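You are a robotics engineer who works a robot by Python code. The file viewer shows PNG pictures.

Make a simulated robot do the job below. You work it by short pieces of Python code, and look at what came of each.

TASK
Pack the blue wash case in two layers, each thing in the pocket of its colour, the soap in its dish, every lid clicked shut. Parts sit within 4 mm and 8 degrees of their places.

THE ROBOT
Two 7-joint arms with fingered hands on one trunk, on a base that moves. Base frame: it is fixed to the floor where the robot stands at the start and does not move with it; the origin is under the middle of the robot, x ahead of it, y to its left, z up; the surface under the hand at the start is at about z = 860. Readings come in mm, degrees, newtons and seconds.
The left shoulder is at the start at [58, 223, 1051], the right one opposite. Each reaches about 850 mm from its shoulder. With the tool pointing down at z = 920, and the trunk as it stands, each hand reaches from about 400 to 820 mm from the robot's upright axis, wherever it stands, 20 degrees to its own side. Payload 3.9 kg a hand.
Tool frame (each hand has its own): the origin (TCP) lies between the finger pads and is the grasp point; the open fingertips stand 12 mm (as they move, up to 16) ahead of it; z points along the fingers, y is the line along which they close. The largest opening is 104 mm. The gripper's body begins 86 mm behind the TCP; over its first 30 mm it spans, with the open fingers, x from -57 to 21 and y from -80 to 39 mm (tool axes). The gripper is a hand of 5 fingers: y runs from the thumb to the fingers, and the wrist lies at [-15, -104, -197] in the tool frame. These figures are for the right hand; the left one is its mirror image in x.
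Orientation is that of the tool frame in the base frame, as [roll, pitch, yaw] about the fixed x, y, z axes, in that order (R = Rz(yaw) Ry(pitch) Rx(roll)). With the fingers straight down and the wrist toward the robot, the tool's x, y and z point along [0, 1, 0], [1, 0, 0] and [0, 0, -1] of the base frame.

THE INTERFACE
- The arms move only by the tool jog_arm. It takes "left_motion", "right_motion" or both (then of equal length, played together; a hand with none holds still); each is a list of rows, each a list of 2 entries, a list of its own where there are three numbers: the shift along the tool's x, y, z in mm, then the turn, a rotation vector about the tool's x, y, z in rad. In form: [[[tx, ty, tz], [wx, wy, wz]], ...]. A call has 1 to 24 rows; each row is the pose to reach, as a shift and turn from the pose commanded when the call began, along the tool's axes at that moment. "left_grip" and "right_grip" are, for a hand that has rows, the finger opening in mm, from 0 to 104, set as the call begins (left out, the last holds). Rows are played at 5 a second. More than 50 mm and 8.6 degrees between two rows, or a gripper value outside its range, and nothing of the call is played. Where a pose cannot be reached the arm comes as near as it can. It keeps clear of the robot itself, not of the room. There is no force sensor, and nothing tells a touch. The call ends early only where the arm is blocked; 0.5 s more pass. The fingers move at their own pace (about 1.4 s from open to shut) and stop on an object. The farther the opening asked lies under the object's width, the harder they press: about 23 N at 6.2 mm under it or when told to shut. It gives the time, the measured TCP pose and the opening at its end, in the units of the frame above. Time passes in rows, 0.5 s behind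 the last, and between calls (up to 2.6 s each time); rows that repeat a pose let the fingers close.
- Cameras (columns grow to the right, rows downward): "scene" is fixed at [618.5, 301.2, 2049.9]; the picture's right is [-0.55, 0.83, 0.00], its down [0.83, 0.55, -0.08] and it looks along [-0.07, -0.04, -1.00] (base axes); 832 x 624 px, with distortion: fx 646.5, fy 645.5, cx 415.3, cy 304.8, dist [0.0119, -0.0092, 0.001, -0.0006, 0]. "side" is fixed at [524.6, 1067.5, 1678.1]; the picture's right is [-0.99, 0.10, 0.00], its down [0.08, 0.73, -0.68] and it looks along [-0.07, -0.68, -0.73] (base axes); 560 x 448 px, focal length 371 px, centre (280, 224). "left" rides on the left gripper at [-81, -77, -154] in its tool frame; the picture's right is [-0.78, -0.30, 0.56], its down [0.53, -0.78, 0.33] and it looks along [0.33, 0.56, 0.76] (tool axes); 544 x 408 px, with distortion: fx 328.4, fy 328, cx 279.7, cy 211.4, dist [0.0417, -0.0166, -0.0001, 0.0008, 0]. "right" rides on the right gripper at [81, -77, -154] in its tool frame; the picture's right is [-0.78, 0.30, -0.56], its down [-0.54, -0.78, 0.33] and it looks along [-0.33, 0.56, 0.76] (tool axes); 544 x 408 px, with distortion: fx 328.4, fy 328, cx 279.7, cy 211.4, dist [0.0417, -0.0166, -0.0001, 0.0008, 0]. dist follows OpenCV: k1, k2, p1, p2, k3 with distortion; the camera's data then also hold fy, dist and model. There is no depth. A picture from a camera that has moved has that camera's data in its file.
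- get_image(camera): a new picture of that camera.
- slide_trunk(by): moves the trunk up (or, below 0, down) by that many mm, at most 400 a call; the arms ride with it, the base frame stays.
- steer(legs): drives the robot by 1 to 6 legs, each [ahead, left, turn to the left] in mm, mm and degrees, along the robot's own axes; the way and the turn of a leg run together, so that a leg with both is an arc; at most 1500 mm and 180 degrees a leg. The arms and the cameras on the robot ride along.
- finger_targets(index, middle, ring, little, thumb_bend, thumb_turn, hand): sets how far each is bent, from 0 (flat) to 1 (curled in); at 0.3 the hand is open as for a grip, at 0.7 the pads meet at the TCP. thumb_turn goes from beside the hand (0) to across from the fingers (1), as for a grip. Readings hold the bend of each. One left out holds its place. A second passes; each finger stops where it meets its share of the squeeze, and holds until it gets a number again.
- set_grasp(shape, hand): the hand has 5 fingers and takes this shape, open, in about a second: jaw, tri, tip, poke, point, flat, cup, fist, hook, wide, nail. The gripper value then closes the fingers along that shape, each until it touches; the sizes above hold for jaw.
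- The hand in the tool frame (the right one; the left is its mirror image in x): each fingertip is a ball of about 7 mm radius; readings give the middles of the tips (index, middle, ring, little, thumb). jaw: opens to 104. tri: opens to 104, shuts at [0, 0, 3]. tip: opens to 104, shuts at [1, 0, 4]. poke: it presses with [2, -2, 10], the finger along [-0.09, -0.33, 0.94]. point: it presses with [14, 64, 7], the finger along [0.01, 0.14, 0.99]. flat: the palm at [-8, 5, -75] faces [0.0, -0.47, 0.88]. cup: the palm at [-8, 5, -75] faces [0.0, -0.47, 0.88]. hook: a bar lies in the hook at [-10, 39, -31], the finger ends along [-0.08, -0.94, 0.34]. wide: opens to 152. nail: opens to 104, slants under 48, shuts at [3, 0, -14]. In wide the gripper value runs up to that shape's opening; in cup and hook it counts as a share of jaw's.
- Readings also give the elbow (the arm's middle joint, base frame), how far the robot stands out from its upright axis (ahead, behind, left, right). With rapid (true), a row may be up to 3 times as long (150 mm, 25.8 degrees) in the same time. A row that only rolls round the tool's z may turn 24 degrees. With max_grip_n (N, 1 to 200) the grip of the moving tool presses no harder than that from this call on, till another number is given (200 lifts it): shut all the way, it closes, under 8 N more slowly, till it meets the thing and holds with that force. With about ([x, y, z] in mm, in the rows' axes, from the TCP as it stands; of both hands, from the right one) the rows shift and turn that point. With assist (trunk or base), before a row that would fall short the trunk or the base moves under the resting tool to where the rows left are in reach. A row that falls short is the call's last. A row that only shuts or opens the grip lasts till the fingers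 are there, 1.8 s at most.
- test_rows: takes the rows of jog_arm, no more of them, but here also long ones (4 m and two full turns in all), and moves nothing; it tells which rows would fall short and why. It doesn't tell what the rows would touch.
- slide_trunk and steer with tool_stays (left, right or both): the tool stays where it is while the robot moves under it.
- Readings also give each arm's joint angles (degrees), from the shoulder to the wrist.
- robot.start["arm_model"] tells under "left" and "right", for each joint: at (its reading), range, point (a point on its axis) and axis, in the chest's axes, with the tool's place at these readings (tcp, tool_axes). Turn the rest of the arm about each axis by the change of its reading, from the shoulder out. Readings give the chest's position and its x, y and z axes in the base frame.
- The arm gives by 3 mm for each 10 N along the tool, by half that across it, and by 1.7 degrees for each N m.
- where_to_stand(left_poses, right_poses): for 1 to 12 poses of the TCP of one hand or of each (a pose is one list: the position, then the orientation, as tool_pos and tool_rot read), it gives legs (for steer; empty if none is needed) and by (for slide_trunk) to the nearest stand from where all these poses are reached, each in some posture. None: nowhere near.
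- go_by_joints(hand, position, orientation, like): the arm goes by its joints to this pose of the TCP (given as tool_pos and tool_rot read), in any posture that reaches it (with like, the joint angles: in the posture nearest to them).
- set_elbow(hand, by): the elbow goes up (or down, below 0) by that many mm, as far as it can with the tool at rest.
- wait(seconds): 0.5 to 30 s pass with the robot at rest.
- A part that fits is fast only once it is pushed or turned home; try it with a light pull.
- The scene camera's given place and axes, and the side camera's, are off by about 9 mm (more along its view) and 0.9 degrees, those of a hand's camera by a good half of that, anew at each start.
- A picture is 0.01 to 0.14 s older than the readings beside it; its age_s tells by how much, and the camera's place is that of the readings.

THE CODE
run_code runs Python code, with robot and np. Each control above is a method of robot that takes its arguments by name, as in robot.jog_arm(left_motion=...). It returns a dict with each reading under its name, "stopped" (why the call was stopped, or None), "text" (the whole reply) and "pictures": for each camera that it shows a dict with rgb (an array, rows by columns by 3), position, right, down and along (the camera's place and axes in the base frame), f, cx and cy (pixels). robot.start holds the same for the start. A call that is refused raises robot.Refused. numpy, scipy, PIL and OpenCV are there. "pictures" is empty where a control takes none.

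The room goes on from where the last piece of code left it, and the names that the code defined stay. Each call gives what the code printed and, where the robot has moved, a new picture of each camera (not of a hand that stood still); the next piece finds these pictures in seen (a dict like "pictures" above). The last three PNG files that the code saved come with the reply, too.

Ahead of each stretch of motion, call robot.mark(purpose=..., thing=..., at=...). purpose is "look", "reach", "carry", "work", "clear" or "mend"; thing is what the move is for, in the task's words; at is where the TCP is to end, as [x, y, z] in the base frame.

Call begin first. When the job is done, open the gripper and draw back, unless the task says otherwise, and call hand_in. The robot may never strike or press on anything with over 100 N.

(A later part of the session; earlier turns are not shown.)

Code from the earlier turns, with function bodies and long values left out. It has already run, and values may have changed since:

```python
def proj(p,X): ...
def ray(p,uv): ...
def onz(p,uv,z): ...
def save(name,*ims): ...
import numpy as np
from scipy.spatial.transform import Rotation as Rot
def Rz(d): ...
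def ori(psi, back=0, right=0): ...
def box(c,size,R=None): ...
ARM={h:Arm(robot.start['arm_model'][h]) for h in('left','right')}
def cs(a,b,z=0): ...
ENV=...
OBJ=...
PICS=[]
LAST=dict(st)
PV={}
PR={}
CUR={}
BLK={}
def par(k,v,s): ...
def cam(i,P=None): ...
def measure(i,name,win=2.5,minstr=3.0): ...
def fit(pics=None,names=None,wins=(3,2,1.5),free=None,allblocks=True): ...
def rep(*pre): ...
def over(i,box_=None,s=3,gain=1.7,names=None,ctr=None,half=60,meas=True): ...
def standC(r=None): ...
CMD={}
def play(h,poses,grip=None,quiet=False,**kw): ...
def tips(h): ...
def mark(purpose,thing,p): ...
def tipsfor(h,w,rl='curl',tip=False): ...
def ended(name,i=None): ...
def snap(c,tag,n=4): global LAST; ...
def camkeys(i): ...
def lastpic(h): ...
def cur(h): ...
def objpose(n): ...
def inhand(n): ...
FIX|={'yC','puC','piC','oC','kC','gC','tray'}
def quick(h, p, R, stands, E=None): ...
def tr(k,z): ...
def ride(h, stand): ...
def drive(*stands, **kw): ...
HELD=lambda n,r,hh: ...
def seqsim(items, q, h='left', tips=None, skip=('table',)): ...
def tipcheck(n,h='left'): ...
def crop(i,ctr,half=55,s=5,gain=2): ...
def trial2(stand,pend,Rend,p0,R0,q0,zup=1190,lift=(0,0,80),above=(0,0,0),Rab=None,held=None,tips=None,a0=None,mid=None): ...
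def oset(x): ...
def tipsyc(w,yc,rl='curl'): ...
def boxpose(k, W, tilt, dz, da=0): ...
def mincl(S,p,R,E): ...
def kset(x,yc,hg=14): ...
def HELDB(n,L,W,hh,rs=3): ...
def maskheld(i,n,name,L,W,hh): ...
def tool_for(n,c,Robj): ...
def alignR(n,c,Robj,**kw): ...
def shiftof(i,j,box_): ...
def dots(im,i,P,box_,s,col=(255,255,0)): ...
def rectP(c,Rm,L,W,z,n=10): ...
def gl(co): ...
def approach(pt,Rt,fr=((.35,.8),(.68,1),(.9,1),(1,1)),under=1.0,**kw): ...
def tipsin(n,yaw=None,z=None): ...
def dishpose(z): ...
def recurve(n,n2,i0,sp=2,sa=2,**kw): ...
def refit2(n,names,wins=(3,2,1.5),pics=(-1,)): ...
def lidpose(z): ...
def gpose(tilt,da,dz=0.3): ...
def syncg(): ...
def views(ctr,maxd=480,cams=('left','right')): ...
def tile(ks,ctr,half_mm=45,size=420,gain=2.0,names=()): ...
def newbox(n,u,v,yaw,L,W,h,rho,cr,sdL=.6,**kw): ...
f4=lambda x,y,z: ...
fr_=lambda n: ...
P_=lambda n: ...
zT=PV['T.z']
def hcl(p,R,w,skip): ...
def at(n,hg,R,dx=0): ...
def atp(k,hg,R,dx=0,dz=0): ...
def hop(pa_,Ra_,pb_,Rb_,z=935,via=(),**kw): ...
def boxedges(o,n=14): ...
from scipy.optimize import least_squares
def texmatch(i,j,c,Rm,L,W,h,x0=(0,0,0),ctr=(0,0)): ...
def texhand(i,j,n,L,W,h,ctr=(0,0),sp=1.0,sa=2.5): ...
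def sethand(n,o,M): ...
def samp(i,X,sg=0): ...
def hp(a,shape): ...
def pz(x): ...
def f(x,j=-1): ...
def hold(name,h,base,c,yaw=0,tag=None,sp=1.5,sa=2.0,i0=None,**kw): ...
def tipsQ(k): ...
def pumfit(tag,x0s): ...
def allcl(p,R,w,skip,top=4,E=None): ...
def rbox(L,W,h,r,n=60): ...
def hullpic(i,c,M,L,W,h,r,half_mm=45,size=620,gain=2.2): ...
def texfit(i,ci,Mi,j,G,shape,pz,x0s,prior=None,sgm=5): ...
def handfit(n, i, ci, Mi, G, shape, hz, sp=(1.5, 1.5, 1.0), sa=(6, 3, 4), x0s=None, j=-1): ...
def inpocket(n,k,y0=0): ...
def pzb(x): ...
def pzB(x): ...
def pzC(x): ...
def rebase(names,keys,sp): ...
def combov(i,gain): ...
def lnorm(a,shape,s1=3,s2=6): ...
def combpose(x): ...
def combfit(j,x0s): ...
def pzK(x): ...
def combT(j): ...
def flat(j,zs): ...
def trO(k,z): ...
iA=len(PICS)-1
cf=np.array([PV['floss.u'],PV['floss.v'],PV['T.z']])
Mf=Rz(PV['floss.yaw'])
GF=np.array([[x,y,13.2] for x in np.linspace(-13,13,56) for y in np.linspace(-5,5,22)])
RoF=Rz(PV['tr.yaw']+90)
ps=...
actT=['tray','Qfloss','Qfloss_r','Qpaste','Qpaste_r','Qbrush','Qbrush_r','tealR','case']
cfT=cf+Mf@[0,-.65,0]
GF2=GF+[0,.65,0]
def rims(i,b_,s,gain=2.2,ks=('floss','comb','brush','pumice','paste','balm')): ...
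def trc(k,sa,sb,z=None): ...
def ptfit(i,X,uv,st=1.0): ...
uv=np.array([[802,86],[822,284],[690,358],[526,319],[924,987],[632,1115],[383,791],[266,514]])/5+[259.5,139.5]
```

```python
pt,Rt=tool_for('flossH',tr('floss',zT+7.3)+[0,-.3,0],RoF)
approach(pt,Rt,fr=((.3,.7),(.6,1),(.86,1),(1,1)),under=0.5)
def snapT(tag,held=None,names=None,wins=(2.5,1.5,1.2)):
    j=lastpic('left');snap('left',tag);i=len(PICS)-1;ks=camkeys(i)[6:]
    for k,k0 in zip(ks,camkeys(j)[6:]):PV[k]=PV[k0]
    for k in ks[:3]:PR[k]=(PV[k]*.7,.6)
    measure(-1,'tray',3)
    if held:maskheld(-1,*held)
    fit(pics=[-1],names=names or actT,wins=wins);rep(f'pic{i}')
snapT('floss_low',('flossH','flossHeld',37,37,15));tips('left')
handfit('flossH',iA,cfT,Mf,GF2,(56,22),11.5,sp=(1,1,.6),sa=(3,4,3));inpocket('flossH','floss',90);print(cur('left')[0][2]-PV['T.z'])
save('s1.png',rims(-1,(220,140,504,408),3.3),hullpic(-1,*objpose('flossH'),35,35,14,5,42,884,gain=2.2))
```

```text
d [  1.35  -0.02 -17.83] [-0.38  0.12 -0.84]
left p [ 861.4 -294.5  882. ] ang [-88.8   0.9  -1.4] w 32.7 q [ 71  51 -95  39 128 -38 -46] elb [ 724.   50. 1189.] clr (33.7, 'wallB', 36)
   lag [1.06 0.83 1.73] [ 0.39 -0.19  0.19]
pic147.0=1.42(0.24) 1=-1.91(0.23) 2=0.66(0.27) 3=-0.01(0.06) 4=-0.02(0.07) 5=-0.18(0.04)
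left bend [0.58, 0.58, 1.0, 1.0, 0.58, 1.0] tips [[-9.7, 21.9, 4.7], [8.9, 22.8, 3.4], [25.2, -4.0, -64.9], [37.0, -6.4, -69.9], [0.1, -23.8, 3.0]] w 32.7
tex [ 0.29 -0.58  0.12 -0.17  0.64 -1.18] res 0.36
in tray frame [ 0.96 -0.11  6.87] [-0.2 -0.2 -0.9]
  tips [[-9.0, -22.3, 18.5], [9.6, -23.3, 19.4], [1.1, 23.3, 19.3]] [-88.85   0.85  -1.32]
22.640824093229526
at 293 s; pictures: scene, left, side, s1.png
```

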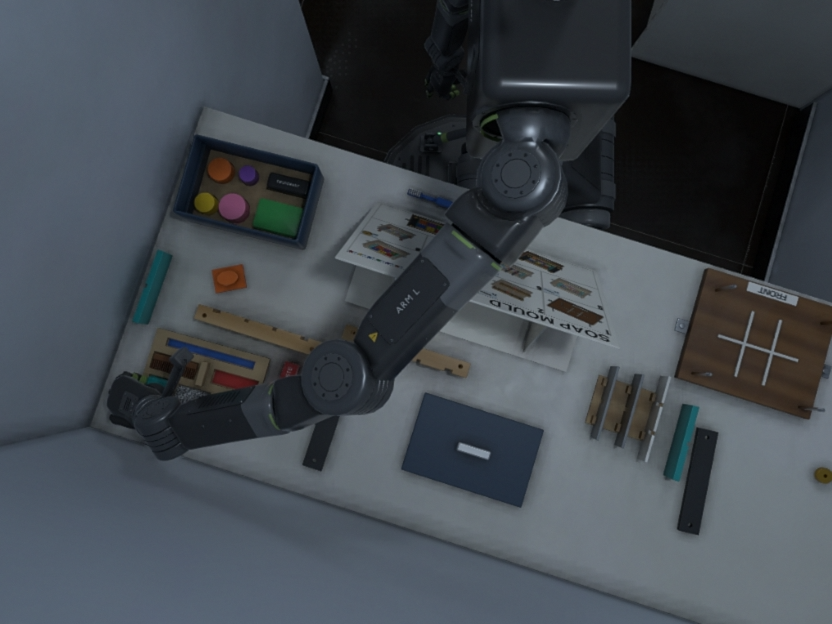

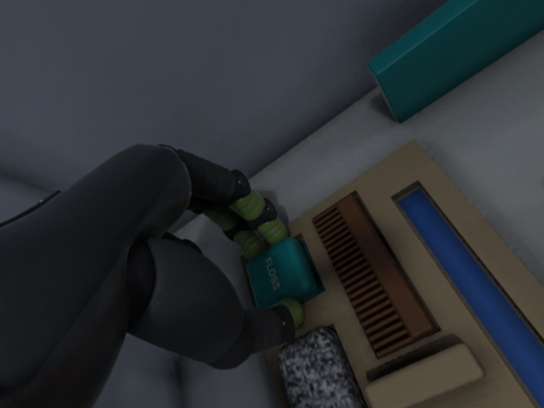

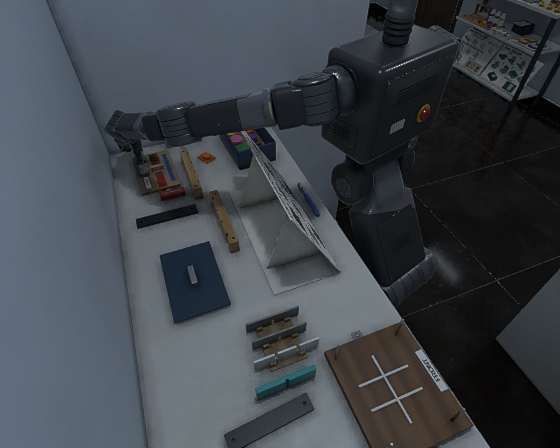

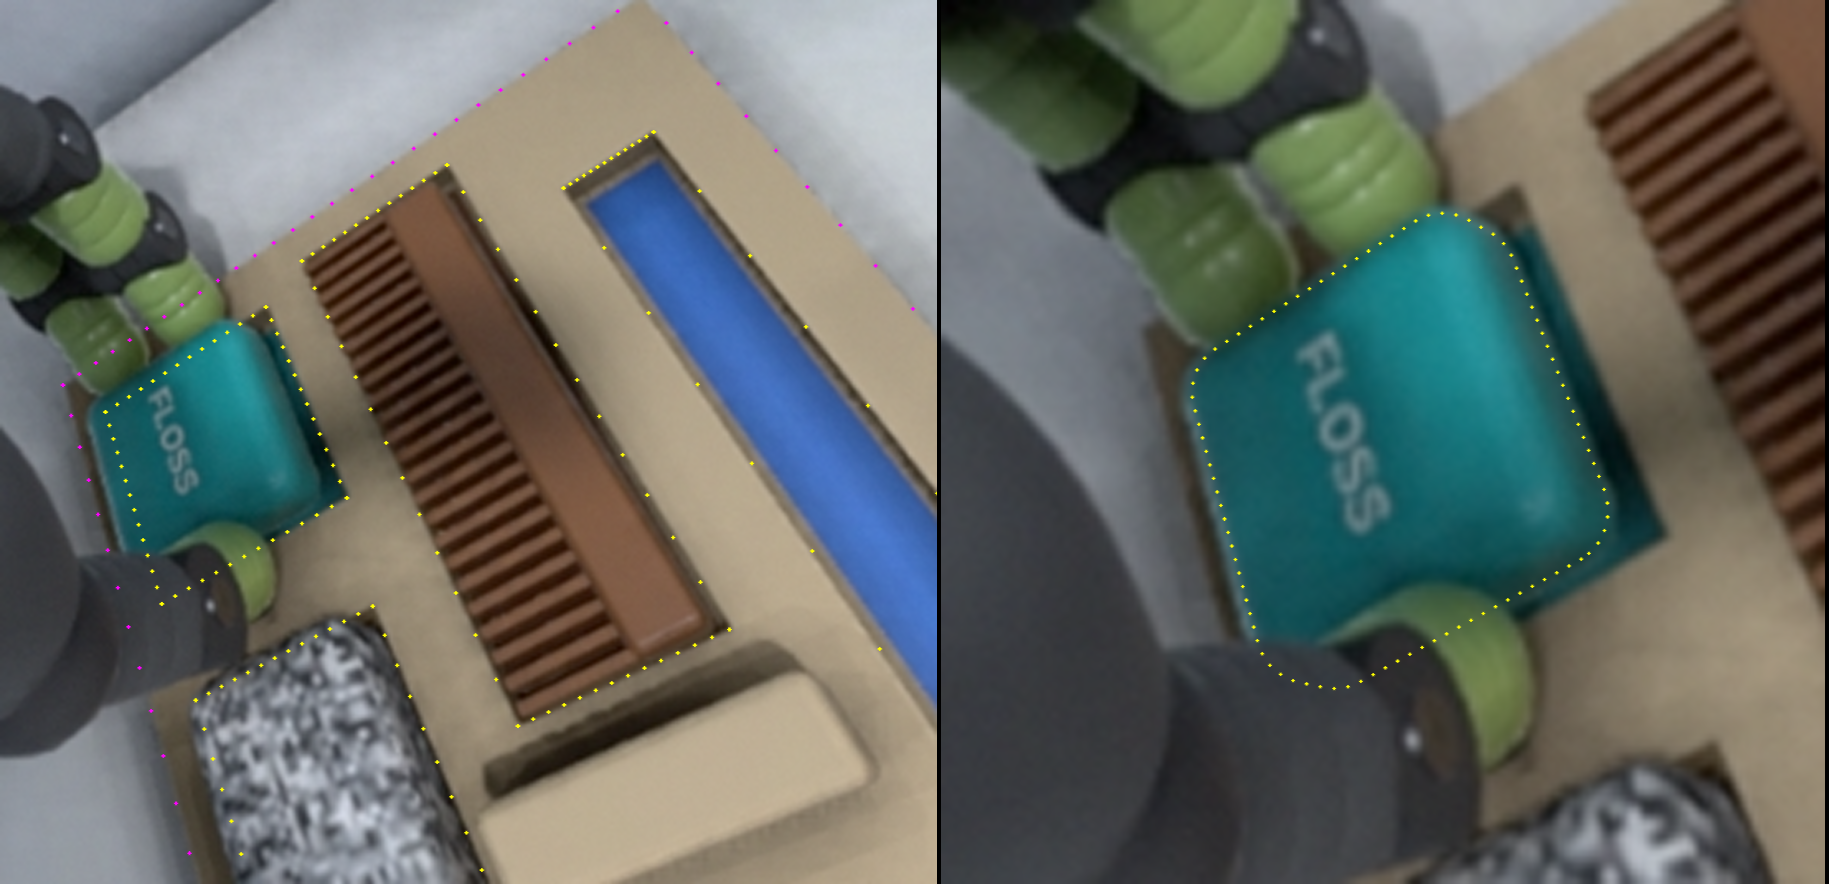

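```python
p,R=CMD['left'];mark('clear','floss',p+[0,0,30])
play('left',[(p,R)],grip=39,max_grip_n=12,quiet=True);tips('left');ended('flossH')
snapT('floss_rel',('flossH','flossHeld',39,39,15))
def pzF(x): return tr('floss',PV['T.z']+3.7)+Rz(PV['tr.yaw'])@x[:3],Rz(PV['tr.yaw'])@Rot.from_rotvec(x[3:],degrees=True).as_matrix()@Rz(90)
x=texfit(iA,cfT,Mf,-1,GF2,(56,22),pzF,[[a,b,0,0,0,0] for a in(-1,0,1) for b in(-1.5,0,1.5)],prior=lambda x:x/np.r_[2,2,2,6,6,4],sgm=6)
save('s1.png',hullpic(-2,*objpose('flossH'),35,35,14,5,42,884,gain=2.2),hullpic(-1,*pzF(np.r_[x[:2],0,0,0,x[5]]),35,35,14,5,42,884,gain=2.2))
```

```text
left bend [0.56, 0.56, 1.0, 1.0, 0.56, 1.0] tips [[-8.2, 26.0, 4.1], [8.6, 25.9, 3.8], [25.2, -4.0, -64.9], [37.0, -6.4, -69.9], [0.1, -26.3, 3.0]] w 38.2
pic148.0=1.29(0.23) 1=-1.69(0.25) 2=0.16(0.23) 3=-0.03(0.06) 4=-0.00(0.07) 5=-0.15(0.05)
tex [-0.91 -0.04  0.03  0.24  0.67 -1.9 ] res 0.39
at 294 s; pictures: scene, left, side, s1.png
```

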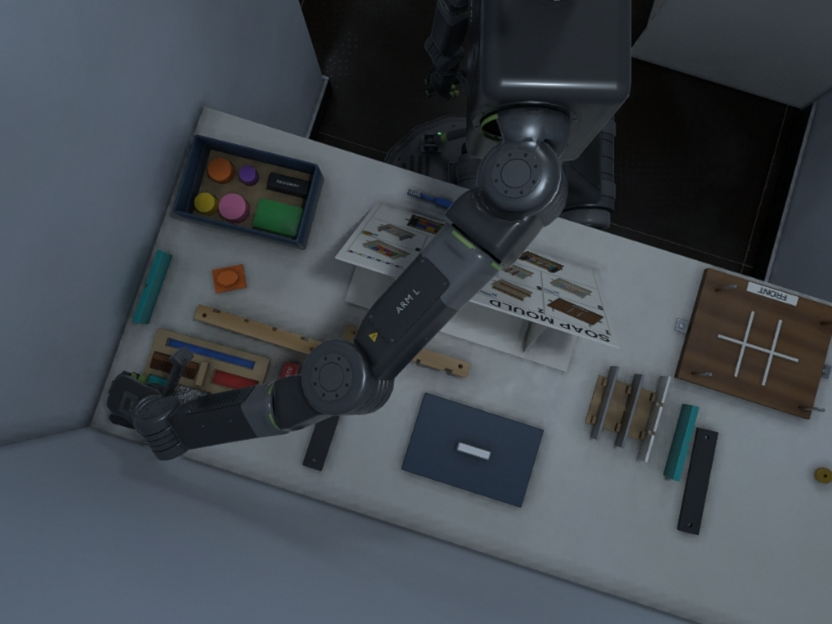

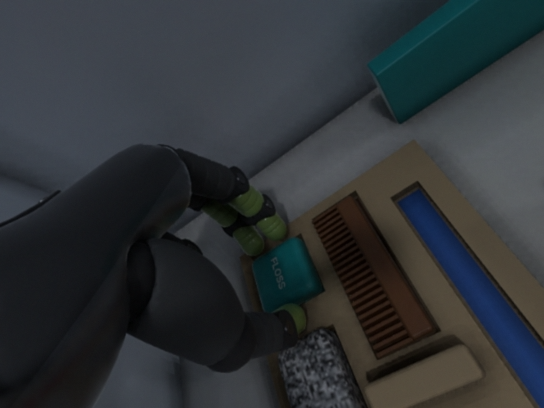

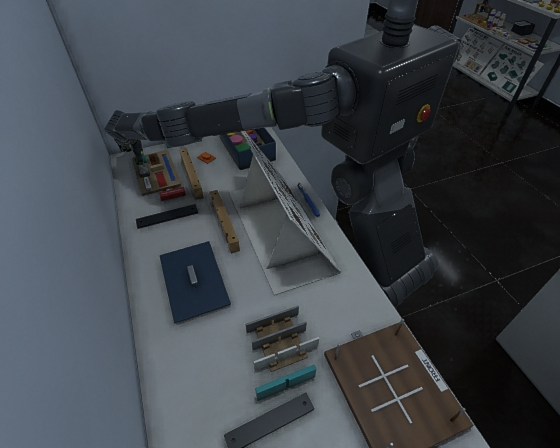

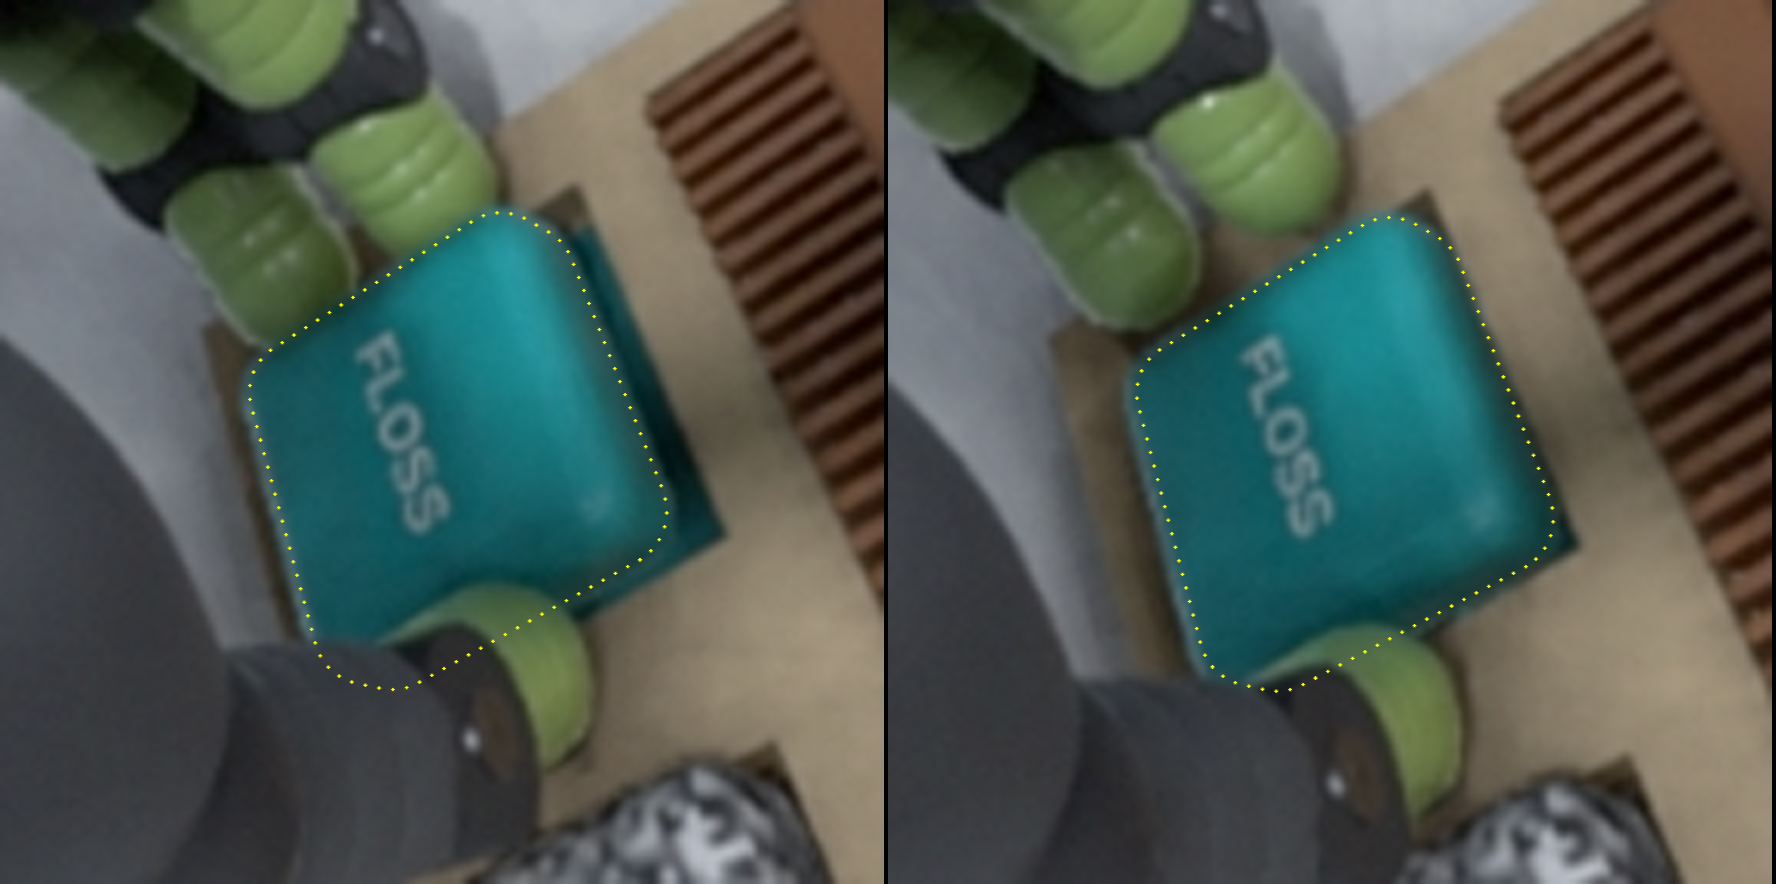

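```python
OBJ['flossT']=box(tr('floss',zT+3.7+7),[35,35,14],Rz(PV['tr.yaw']));FIX.add('flossT');EE={**ENV,**OBJ}
print(OBJ['brush']);cbr=OBJ['brush'][1]
for d in(-60,0,60):print(d,views(cbr+[0,d,0],maxd=700))
sc_=[i for i,p in enumerate(PICS) if p['cam']=='scene'];sd_=[i for i,p in enumerate(PICS) if p['cam']=='side']
save('s1.png',over(sc_[0],(395,170,505,240),12,gain=1.5,names=[]),over(sd_[0],(285,172,330,228),12,gain=2,names=[]))
```

```text
('box', array([386., 105., 867.]), array([ 7. , 80.5,  6. ]), array([[1., 0., 0.],
       [0., 1., 0.],
       [0., 0., 1.]]))
-60 [(2, 393, 2), (4, 418, 20), (6, 609, 14)]
0 [(4, 402, 12), (6, 598, 8)]
60 [(4, 394, 3), (6, 592, 2), (45, 606, 48)]
at 294 s; pictures: s1.png
```

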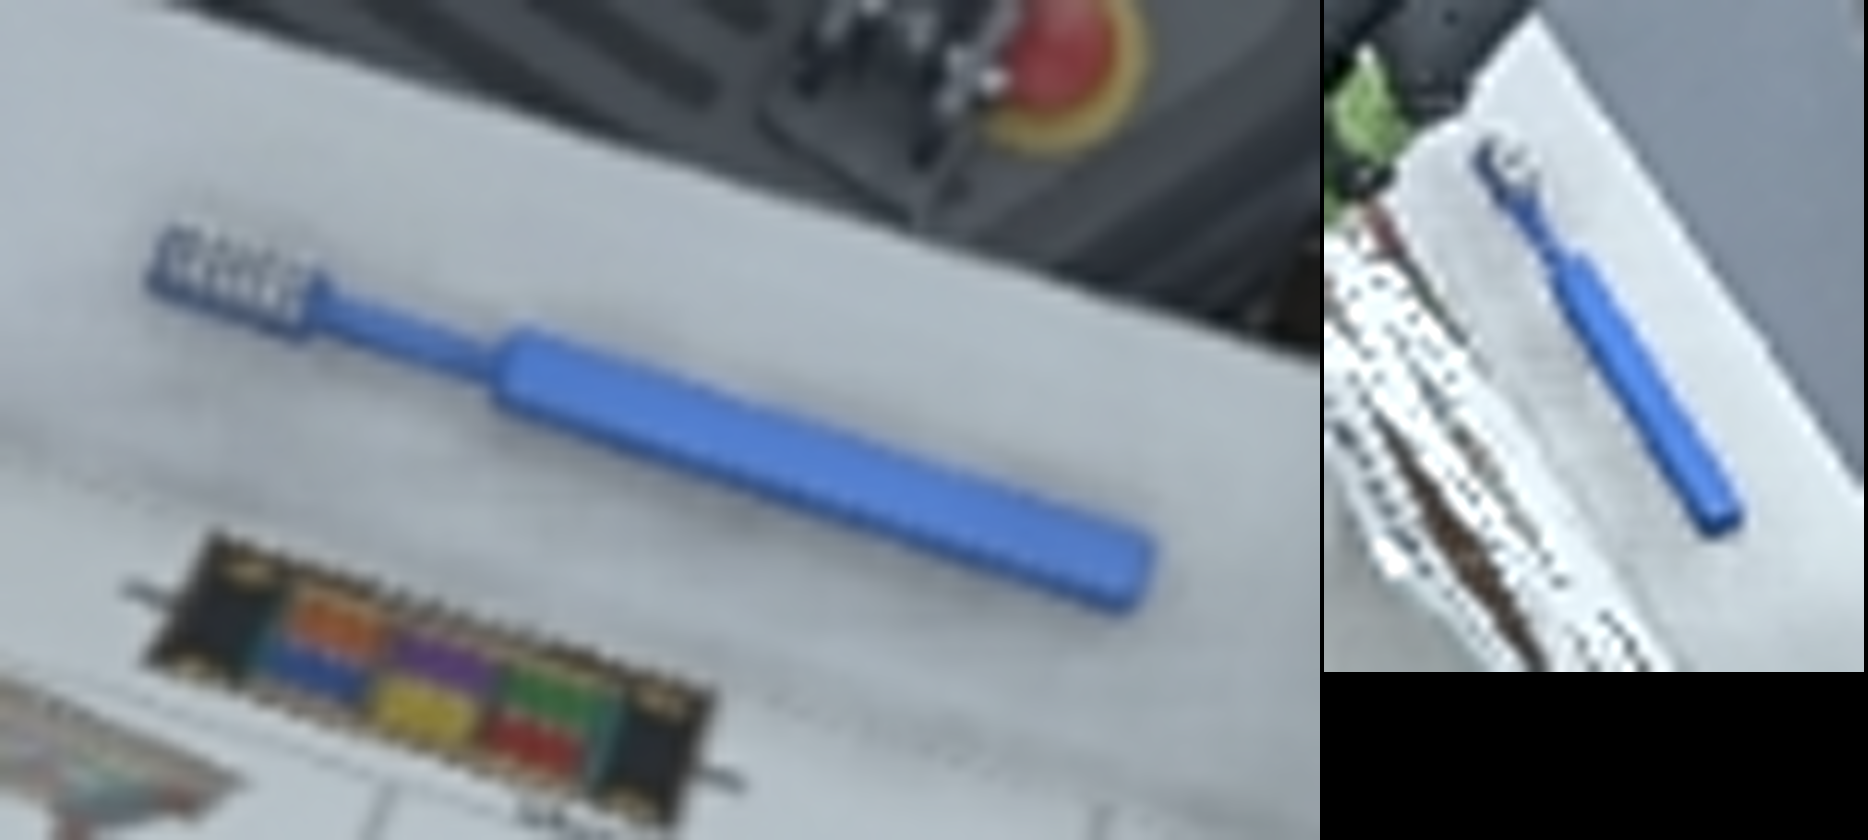

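```python
c0_=cam(sc_[0]);P_=onz(c0_,np.array([[152,262],[505,368],[1148,572]])/12+[394.5,169.5],zT+5);print(P_.round(1))
hc=(P_[1]+P_[2])/2;d_=P_[2]-P_[1]
CUR['bh']=dict(u=par('bh.u',hc[0],4),v=par('bh.v',hc[1],4),yaw=par('bh.yaw',np.degrees(np.arctan2(d_[1],d_[0]))-90,3),L=par('bh.L',11.7,.3),W=par('bh.W',np.linalg.norm(d_),3),z0='T.z',z1=('T.z',par('bh.h',9,2)),rho=2.5,cr=4,own=('brush',),lw=.1,edges=(0,1,2),sig=.35)
fit(pics=sc_+sd_+[4,6],names=['bh'],wins=(2.5,1.5,1.5));rep('bh');print([b for b in BLK if b[1]=='bh'])
cb_=[PV['bh.u'],PV['bh.v']-25,zT+5]
save('s1.png',*tile([4,6,sd_[0]],cb_,half_mm=90,size=620,names=['bh']))
```

```text
[[389.3  24.9 865.2]
 [389.   81.2 865.2]
 [390.1 184.2 865.2]]
bh.u=389.30(0.13) v=132.85(1.42) yaw=-1.28(0.12) L=11.59(0.15) W=102.99(2.81) h=8.38(0.57)
[(0, 'bh'), (8, 'bh'), (36, 'bh'), (42, 'bh'), (60, 'bh'), (86, 'bh'), (88, 'bh'), (95, 'bh'), (97, 'bh'), (1, 'bh'), (9, 'bh'), (32, 'bh'), (35, 'bh'), (98, 'bh'), (4, 'bh'), (6, 'bh')]
at 294 s; pictures: s1.png
```

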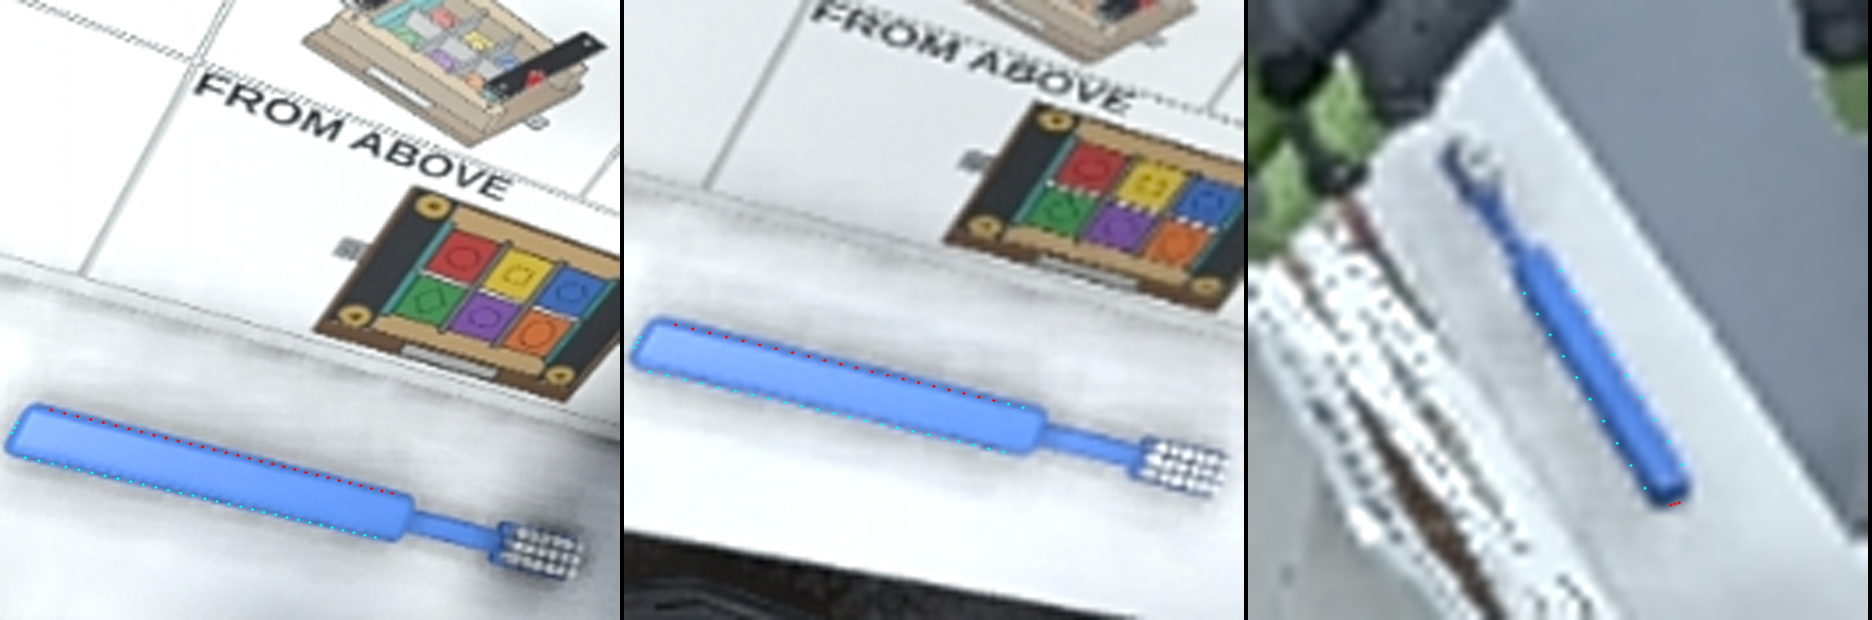

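```python
RBr=ori(-1.2,0,0);pBr=np.array([389.6,133,zT+12.6])
print(allcl(pBr,RBr,22,('brush',),3))
st=np.array([[u,v,h] for u in range(-100,231,15) for v in range(-20,420,20) for h in range(-90,11,5)],float)
sc=quick('left',pBr,RBr,st);sc=np.minimum(sc,quick('left',np.r_[pBr[:2],1190],RBr,st))
a0=standC();cost=np.hypot(st[:,0]-a0[0],st[:,1]-a0[1])+4*np.abs(st[:,2]-a0[2])
for th in(10,20,30):
    ok=np.where(sc>th)[0];ok=ok[np.argsort(cost[ok])][:5];print(th,[(st[i].tolist(),round(sc[i]),round(cost[i])) for i in ok])
# tray into the case
RTr=ori(-86.8,0,0);pTr=cs(-7.5,0,zT+43+31)
print(allcl(pTr,RTr,20,(),4))
s2=quick('left',pTr,RTr,st);s2=np.minimum(s2,quick('left',pTr+[0,0,60],RTr,st))
pTp=np.array([812.,-222.6,zT+31]);s3=quick('left',pTp,ori(-88.5,0,0),st)
pBp=tr('brush',zT+23)+[-.7,28,0];s4=quick('left',pBp,ori(1.5,0,0),st)
i0=np.argmin(cost);print(st[i0],s2[i0],s3[i0],s4[i0])
s=np.minimum(np.minimum(s2,s3),s4);ok=np.argsort(-s)[:10];print([(st[i].tolist(),round(s2[i]),round(s3[i]),round(s4[i])) for i in ok])
```

```text
[(-0.4, 'board', 15), (6.6, 'board_base', 16), (53.9, 'board_g00', 4)]
10 [([-25.0, 300.0, -75.0], 14, 291), ([-25.0, 320.0, -75.0], 11, 303), ([-40.0, 300.0, -75.0], 12, 304), ([-55.0, 280.0, -75.0], 13, 307), ([-40.0, 280.0, -70.0], 11, 309)]
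20 [([-85.0, 260.0, -75.0], 21, 326), ([-70.0, 260.0, -70.0], 21, 327), ([-85.0, 240.0, -70.0], 24, 334), ([-85.0, 280.0, -75.0], 25, 334), ([-55.0, 220.0, -60.0], 22, 339)]
30 [([-100.0, 260.0, -75.0], 32, 340), ([-100.0, 280.0, -75.0], 31, 348), ([-100.0, 240.0, -70.0], 35, 348), ([-85.0, 240.0, -65.0], 30, 354), ([-100.0, 260.0, -70.0], 33, 355)]
[(25.8, 'gC', 45), (27.4, 'puC', 8), (28.1, 'piC', 17), (39.1, 'kC', 45)]
[215. 140. -75.] 61.366990208847895 87.7275427493854 93.94832263202477
[([230.0, 180.0, -85.0], 63, 88, 98), ([230.0, 200.0, -90.0], 63, 88, 98), ([230.0, 160.0, -80.0], 63, 88, 98), ([230.0, 140.0, -75.0], 63, 88, 99), ([215.0, 180.0, -90.0], 63, 88, 97), ([215.0, 160.0, -85.0], 63, 88, 97), ([215.0, 140.0, -80.0], 63, 88, 97), ([215.0, 120.0, -75.0], 63, 88, 97), ([215.0, 100.0, -70.0], 62, 88, 97), ([215.0, 80.0, -65.0], 62, 88, 95)]
at 294 s; pictures: none, as the robot has not moved
```

```python
cS,cD=cam(sc_[-1]),cam(sd_[-1])
def tri2(c1,uv1,c2,uv2):
    d1,d2=ray(c1,np.array([uv1],float))[0],ray(c2,np.array([uv2],float))[0];t=np.linalg.lstsq(np.c_[d1,-d2],c2['position']-c1['position'],rcond=None)[0];a,b=c1['position']+d1*t[0],c2['position']+d2*t[1];return a.round(),np.linalg.norm(a-b).round()
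print(tri2(cS,(632,54),cD,(497,340)))
print('floor',onz(cS,np.array([[632,54],[655,5],[800,107],[831,90]],float),0).round(),onz(cD,np.array([[497,340],[559,288],[559,405]],float),0).round())
print({k:v for k,v in LAST.items() if 'out' in k or 'extent' in k or 'reach' in k or 'stands' in k},[k for k in LAST if not k.startswith(('left','right'))])
print(LAST['text'][-900:])
im=over(sd_[-1],None,3,gain=2.6,names=[])
for stn,col in(((-70,260,-70),(255,255,0)),((-40,200,-55),(0,255,255)),((-20,140,-45),(0,255,0))):
    P=[[stn[0]+350*np.cos(t),stn[1]+350*np.sin(t),0] for t in np.linspace(0,6.28,50)];im=dots(im,sd_[-1],P,(0,0),3,col)
save('s1.png',im)
```

```text
(array([-478.,  520.,   -4.]), np.float64(6.0))
floor [[-476.  519.    0.]
 [-659.  546.    0.]
 [-468. 1088.   -0.]
 [-553. 1170.    0.]] [[-468.  519.    0.]
 [-993.  413.   -0.]
 [-495.  846.    0.]]
{"left joints allow a turn about the tool's z of": [10.0, -10.0], 'stands out': [655.0, 314.0, 605.0, 318.0]} ['stopped', 'text', 'clock', 'trunk travel left (down, up)', 'robot x, y, heading', 'stands out', 'chest position', 'chest axes']
26.0, 4.1], [8.6, 25.9, 3.8], [25.2, -4.0, -64.9], [37.0, -6.4, -69.9], [0.1, -26.3, 3.0]]
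left_joint angles: [71.1, 50.8, -95.2, 38.8, 127.5, -37.7, -45.5]
left_elbow: [683.3, 248.7, 1188.9]
right_tool_pos: [-51.9, 30.0, 422.3]
right_tool_rot: [-134.9, -0.2, 66.4]
right_gripper_width: 43.6
right_shape: fingers
right_bend: [0.43, 0.43, 0.0, 0.01, 0.65, 1.0]
right_fingertips: [[5.7, 41.9, 4.0], [-10.9, 42.3, 3.5], [-32.7, 97.0, -24.3], [-54.2, 75.9, -36.3], [-0.2, -16.7, 3.4]]
right_joint angles: [9.2, 7.4, -116.0, 11.3, 82.6, -13.0, -1.5]
right_elbow: [-12.2, 16.1, 937.9]
left joints allow a turn about the tool's z of: [10.0, -10.0]
trunk travel left (down, up): [-376.0, 15.0]
robot x, y, heading: [171.8, 192.9, -58.5]
stands out: [655.0, 314.0, 605.0, 318.0]
chest position: [156.8, 219.0, 1261.9]
chest axes: [[0.5247, -0.8513, -0.0016], [0.8513, 0.5247, -0.0014], [0.0021, -0.0006, 1.0]]
at 294 s; pictures: s1.png
```

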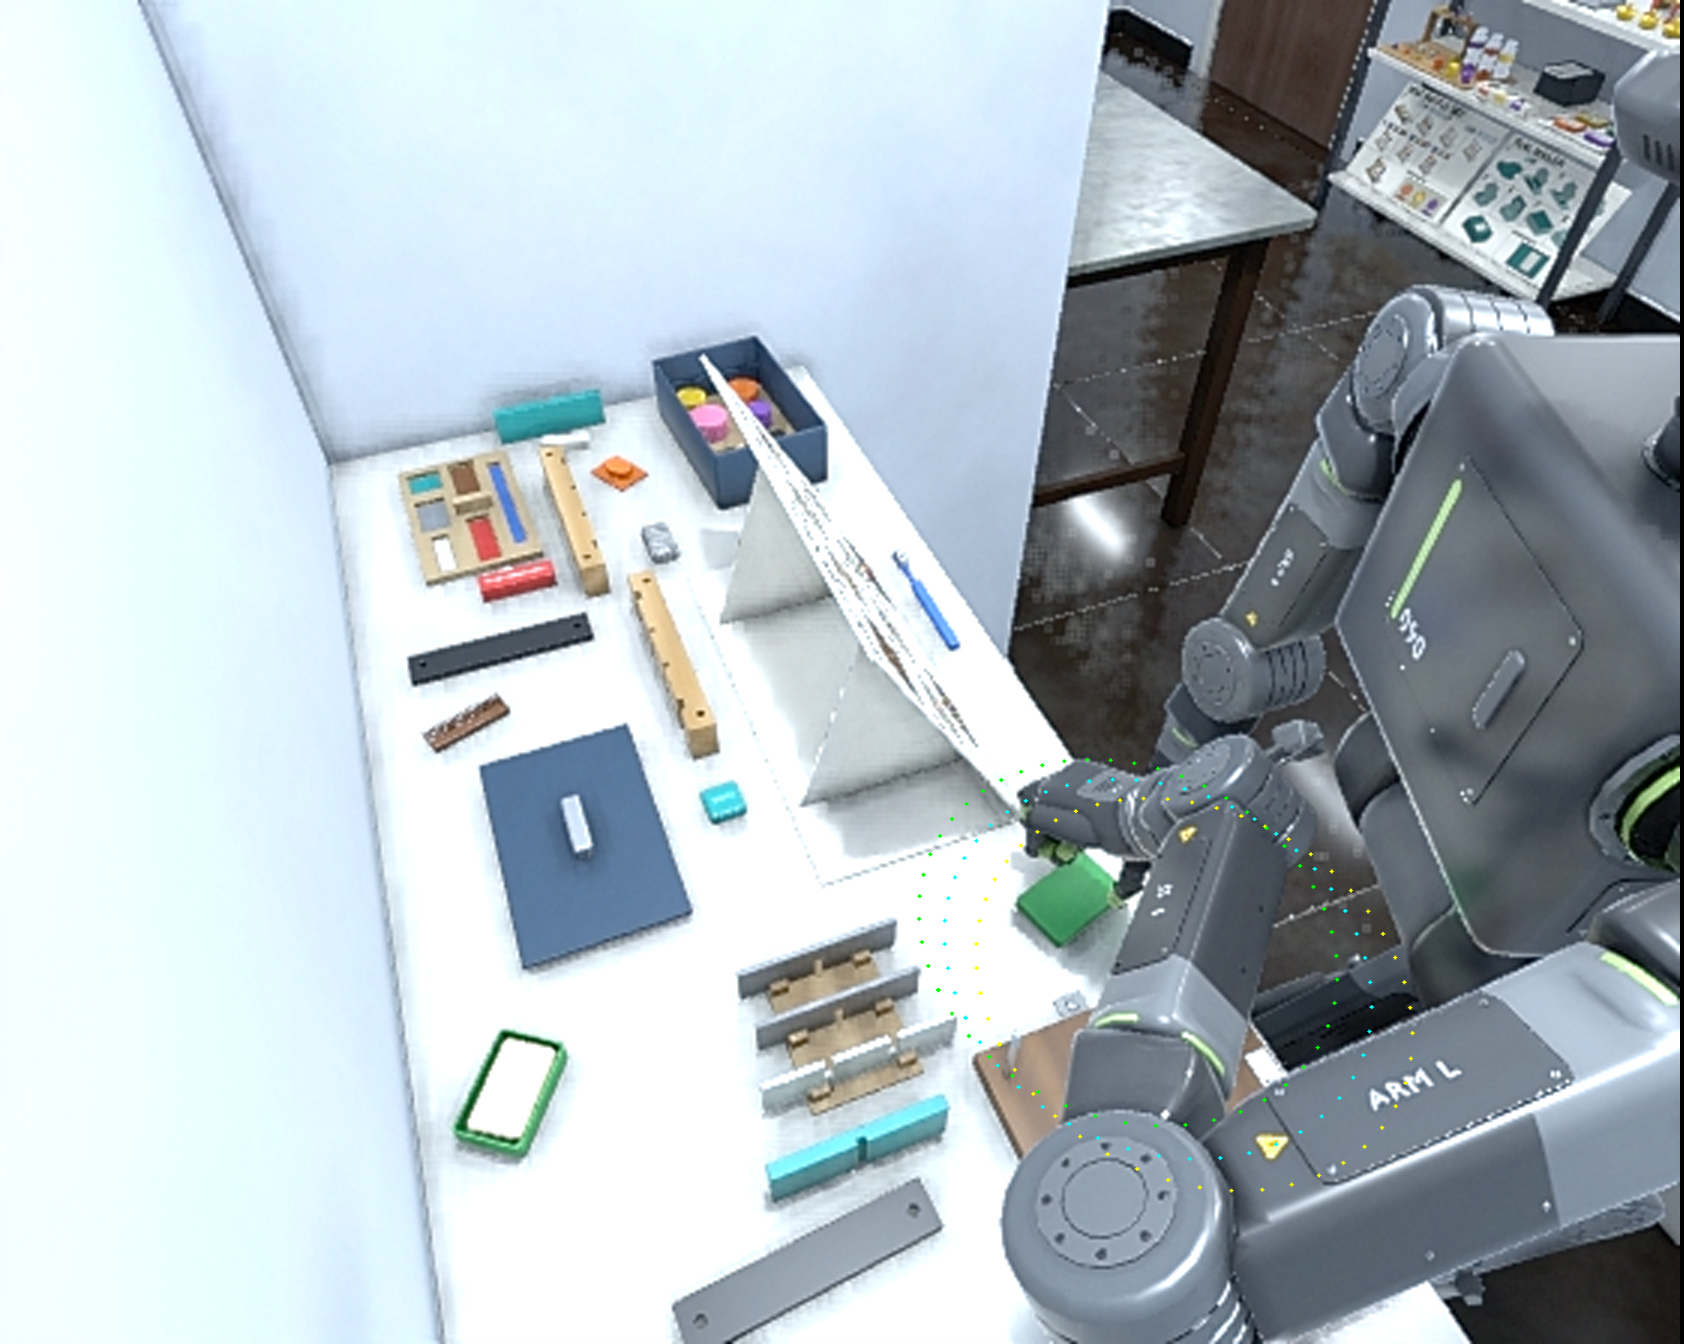

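```python
p,R=CMD['left'];q0=np.array(LAST['left_joint angles']);T22=tipsfor('left',22)
RBr=ori(-1.2,2,0);pBr=np.array([388.5,133,zT+12.8])
for stn in[(-25,300,-75),(-55,280,-75),(-85,260,-75),(-70,260,-70),(-55,220,-60),(-30,220,-55),(-85,240,-70),(-20,180,-45),(-100,240,-70)]:
    print(trial2(stn,pBr,RBr,p,R,q0,zup=1178,lift=(0,0,70),tips=T22))
```

```text
{'stand': (-25, 300, -75), 'pb': [630.0, -23.0, 1178.0], 'psi': -1, 'e': 63.2, 'm': 2, 'arm1': 30.9, 'arm2': 11.2, 'hand1': 51.1, 'hand2': 61.1, 'q': [59, 67, -103, 133, 31, -103, 149]}
{'stand': (-55, 280, -75), 'pb': [660.0, -3.0, 1178.0], 'psi': -1, 'e': 74.1, 'm': 3, 'arm1': 30.9, 'arm2': 144.3, 'hand1': 61.9, 'hand2': 61.1, 'q': [-61, 125, 6, 134, 39, -71, 166]}
{'stand': (-85, 260, -75), 'pb': [690.0, 18.0, 1178.0], 'psi': -1, 'e': 22.2, 'm': 2, 'arm1': 30.9, 'arm2': 71.1, 'hand1': 59.4, 'hand2': 61.1, 'q': [28, 82, -73, 133, 24, -93, 138]}
{'stand': (-70, 260, -70), 'pb': [663.0, -22.0, 1178.0], 'psi': -6, 'e': 63.6, 'm': 2, 'arm1': 30.9, 'arm2': 52.2, 'hand1': 63.5, 'hand2': 61.1, 'q': [35, 74, -77, 132, 23, -98, 134]}
{'stand': (-55, 220, -60), 'pb': [623.0, -55.0, 1178.0], 'psi': -16, 'e': 18.0, 'm': 2, 'arm1': 30.9, 'arm2': 51.6, 'hand1': 52.9, 'hand2': 61.1, 'q': [48, 68, -90, 132, 21, -99, 131]}
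{'stand': (-30, 220, -55), 'pb': [581.0, -81.0, 1178.0], 'psi': -21, 'e': 17.6, 'm': 2, 'arm1': 30.9, 'arm2': 33.7, 'hand1': 59.0, 'hand2': 61.1, 'q': [60, 58, -103, 131, 24, -102, 136]}
{'stand': (-85, 240, -70), 'pb': [679.0, -3.0, 1178.0], 'psi': -6, 'e': 19.7, 'm': 2, 'arm1': 30.9, 'arm2': 148.2, 'hand1': 61.9, 'hand2': 61.1, 'q': [-62, 127, 3, 133, 33, -69, 168]}
{'stand': (-20, 180, -45), 'pb': [548.0, -102.0, 1178.0], 'psi': -31, 'e': 17.6, 'm': 2, 'arm1': 30.9, 'arm2': 47.1, 'hand1': 64.1, 'hand2': 61.1, 'q': [58, 54, -101, 131, 20, -101, 128]}
{'stand': (-100, 240, -70), 'pb': [694.0, -4.0, 1178.0], 'psi': -6, 'e': 13.7, 'm': 2, 'arm1': 30.9, 'arm2': 90.5, 'hand1': 60.5, 'hand2': 61.1, 'q': [25, 80, -67, 131, 22, -91, 131]}
at 294 s; pictures: none, as the robot has not moved
```

```python
print(ARM['left'].rng.tolist())
out=[]
for stn in[(-55,280,-75),(-85,260,-75),(-100,240,-70),(-70,220,-62),(-55,200,-55),(-30,200,-50),(-20,160,-42),(-60,160,-50),(-100,200,-62),(0,100,-32)]:
  for ab,bk in(((110,0,0),0),((110,0,0),25),((130,-40,0),15)):
    r=trial2(stn,pBr,RBr,p,R,q0,zup=1172,lift=(0,0,70),above=ab,Rab=ori(-1.2,bk,0),tips=T22);out.append(r)
    print(stn,ab,bk,{k:r[k] for k in('e','m','arm1','arm2','hand2','q')})
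```

```text
[[-66.0, 170.0], [-23.0, 147.0], [-147.0, 147.0], [2.0, 144.0], [-164.0, 164.0], [-115.0, 115.0], [-172.0, 172.0]]
(-55, 280, -75) (110, 0, 0) 0 {'e': 13.9, 'm': 2, 'arm1': 30.9, 'arm2': 31.7, 'hand2': 52.0, 'q': [28, 74, -70, 133, 24, -101, 138]}
(-55, 280, -75) (110, 0, 0) 25 {'e': 22.8, 'm': 2, 'arm1': 30.9, 'arm2': 140.3, 'hand2': 52.7, 'q': [-63, 122, 9, 134, 39, -73, 164]}
(-55, 280, -75) (130, -40, 0) 15 {'e': 24.2, 'm': 2, 'arm1': 30.9, 'arm2': 97.9, 'hand2': 46.8, 'q': [-62, 123, 8, 134, 39, -72, 164]}
(-85, 260, -75) (110, 0, 0) 0 {'e': 18.1, 'm': 2, 'arm1': 30.8, 'arm2': 72.8, 'hand2': 52.0, 'q': [38, 82, -84, 133, 24, -93, 140]}
(-85, 260, -75) (110, 0, 0) 25 {'e': 14.7, 'm': 2, 'arm1': 30.9, 'arm2': 72.4, 'hand2': 52.7, 'q': [36, 82, -81, 133, 24, -93, 139]}
(-85, 260, -75) (130, -40, 0) 15 {'e': 9.7, 'm': 2, 'arm1': 30.9, 'arm2': 75.9, 'hand2': 46.8, 'q': [52, 82, -99, 133, 25, -92, 142]}
(-100, 240, -70) (110, 0, 0) 0 {'e': 0.0, 'm': 2, 'arm1': 30.9, 'arm2': 109.4, 'hand2': 52.0, 'q': [92, 76, -140, 131, 27, -85, 144]}
(-100, 240, -70) (110, 0, 0) 25 {'e': 5.5, 'm': 2, 'arm1': 30.9, 'arm2': 95.8, 'hand2': 52.7, 'q': [62, 80, -108, 131, 25, -89, 138]}
(-100, 240, -70) (130, -40, 0) 15 {'e': 0.0, 'm': 2, 'arm1': 30.9, 'arm2': 108.6, 'hand2': 46.8, 'q': [91, 77, -139, 131, 27, -85, 144]}
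(-70, 220, -62) (110, 0, 0) 0 {'e': 7.3, 'm': 3, 'arm1': 30.9, 'arm2': 73.1, 'hand2': 52.0, 'q': [72, 70, -117, 132, 25, -93, 140]}
(-70, 220, -62) (110, 0, 0) 25 {'e': 14.3, 'm': 2, 'arm1': 30.9, 'arm2': 65.8, 'hand2': 52.7, 'q': [42, 71, -84, 132, 21, -97, 130]}
(-70, 220, -62) (130, -40, 0) 15 {'e': 9.7, 'm': 3, 'arm1': 30.9, 'arm2': 70.7, 'hand2': 46.8, 'q': [67, 70, -112, 132, 25, -93, 138]}
(-55, 200, -55) (110, 0, 0) 0 {'e': 7.1, 'm': 3, 'arm1': 30.9, 'arm2': 67.3, 'hand2': 52.0, 'q': [71, 63, -116, 132, 25, -94, 138]}
(-55, 200, -55) (110, 0, 0) 25 {'e': 9.5, 'm': 2, 'arm1': 30.9, 'arm2': 62.1, 'hand2': 52.7, 'q': [47, 65, -88, 132, 20, -98, 127]}
(-55, 200, -55) (130, -40, 0) 15 {'e': 2.3, 'm': 2, 'arm1': 30.9, 'arm2': 76.8, 'hand2': 46.8, 'q': [82, 60, -128, 132, 27, -91, 143]}
(-30, 200, -50) (110, 0, 0) 0 {'e': 5.6, 'm': 2, 'arm1': 30.9, 'arm2': 59.5, 'hand2': 52.0, 'q': [80, 51, -126, 131, 29, -94, 145]}
(-30, 200, -50) (110, 0, 0) 25 {'e': 8.3, 'm': 2, 'arm1': 30.9, 'arm2': 44.2, 'hand2': 52.7, 'q': [59, 57, -102, 131, 22, -101, 132]}
(-30, 200, -50) (130, -40, 0) 15 {'e': 0.0, 'm': 2, 'arm1': 30.9, 'arm2': 67.6, 'hand2': 46.8, 'q': [84, 49, -131, 131, 31, -93, 147]}
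(-20, 160, -42) (110, 0, 0) 0 {'e': 6.8, 'm': 3, 'arm1': 30.9, 'arm2': 61.0, 'hand2': 52.0, 'q': [72, 52, -117, 132, 23, -96, 135]}
(-20, 160, -42) (110, 0, 0) 25 {'e': 13.9, 'm': 2, 'arm1': 30.9, 'arm2': 58.7, 'hand2': 52.7, 'q': [52, 55, -94, 132, 17, -101, 122]}
(-20, 160, -42) (130, -40, 0) 15 {'e': 9.4, 'm': 3, 'arm1': 30.9, 'arm2': 59.1, 'hand2': 46.8, 'q': [65, 54, -109, 132, 21, -98, 130]}
(-60, 160, -50) (110, 0, 0) 0 {'e': 9.0, 'm': 2, 'arm1': 30.9, 'arm2': 89.1, 'hand2': 52.0, 'q': [68, 66, -113, 133, 21, -92, 132]}
(-60, 160, -50) (110, 0, 0) 25 {'e': 16.0, 'm': 2, 'arm1': 30.9, 'arm2': 91.4, 'hand2': 52.7, 'q': [29, 66, -70, 133, 14, -96, 116]}
(-60, 160, -50) (130, -40, 0) 15 {'e': 10.4, 'm': 3, 'arm1': 30.9, 'arm2': 88.2, 'hand2': 46.8, 'q': [59, 67, -103, 133, 19, -93, 128]}
(-100, 200, -62) (110, 0, 0) 0 {'e': 0.0, 'm': 3, 'arm1': 30.9, 'arm2': 118.7, 'hand2': 52.0, 'q': [90, 73, -138, 131, 25, -84, 141]}
(-100, 200, -62) (110, 0, 0) 25 {'e': 6.1, 'm': 2, 'arm1': 30.9, 'arm2': 109.5, 'hand2': 52.7, 'q': [71, 77, -116, 131, 23, -87, 135]}
(-100, 200, -62) (130, -40, 0) 15 {'e': 0.0, 'm': 3, 'arm1': 30.9, 'arm2': 117.8, 'hand2': 46.8, 'q': [89, 73, -137, 131, 25, -84, 140]}
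(0, 100, -32) (110, 0, 0) 0 {'e': 20.1, 'm': 2, 'arm1': 30.9, 'arm2': 84.0, 'hand2': 52.0, 'q': [29, 54, -71, 135, 5, -99, 103]}
(0, 100, -32) (110, 0, 0) 25 {'e': 26.4, 'm': 2, 'arm1': 30.9, 'arm2': 81.9, 'hand2': 52.7, 'q': [31, 55, -74, 135, 6, -99, 104]}
(0, 100, -32) (130, -40, 0) 15 {'e': 20.0, 'm': 2, 'arm1': 30.9, 'arm2': 82.1, 'hand2': 46.8, 'q': [30, 55, -73, 135, 6, -99, 104]}
at 294 s; pictures: none, as the robot has not moved
```

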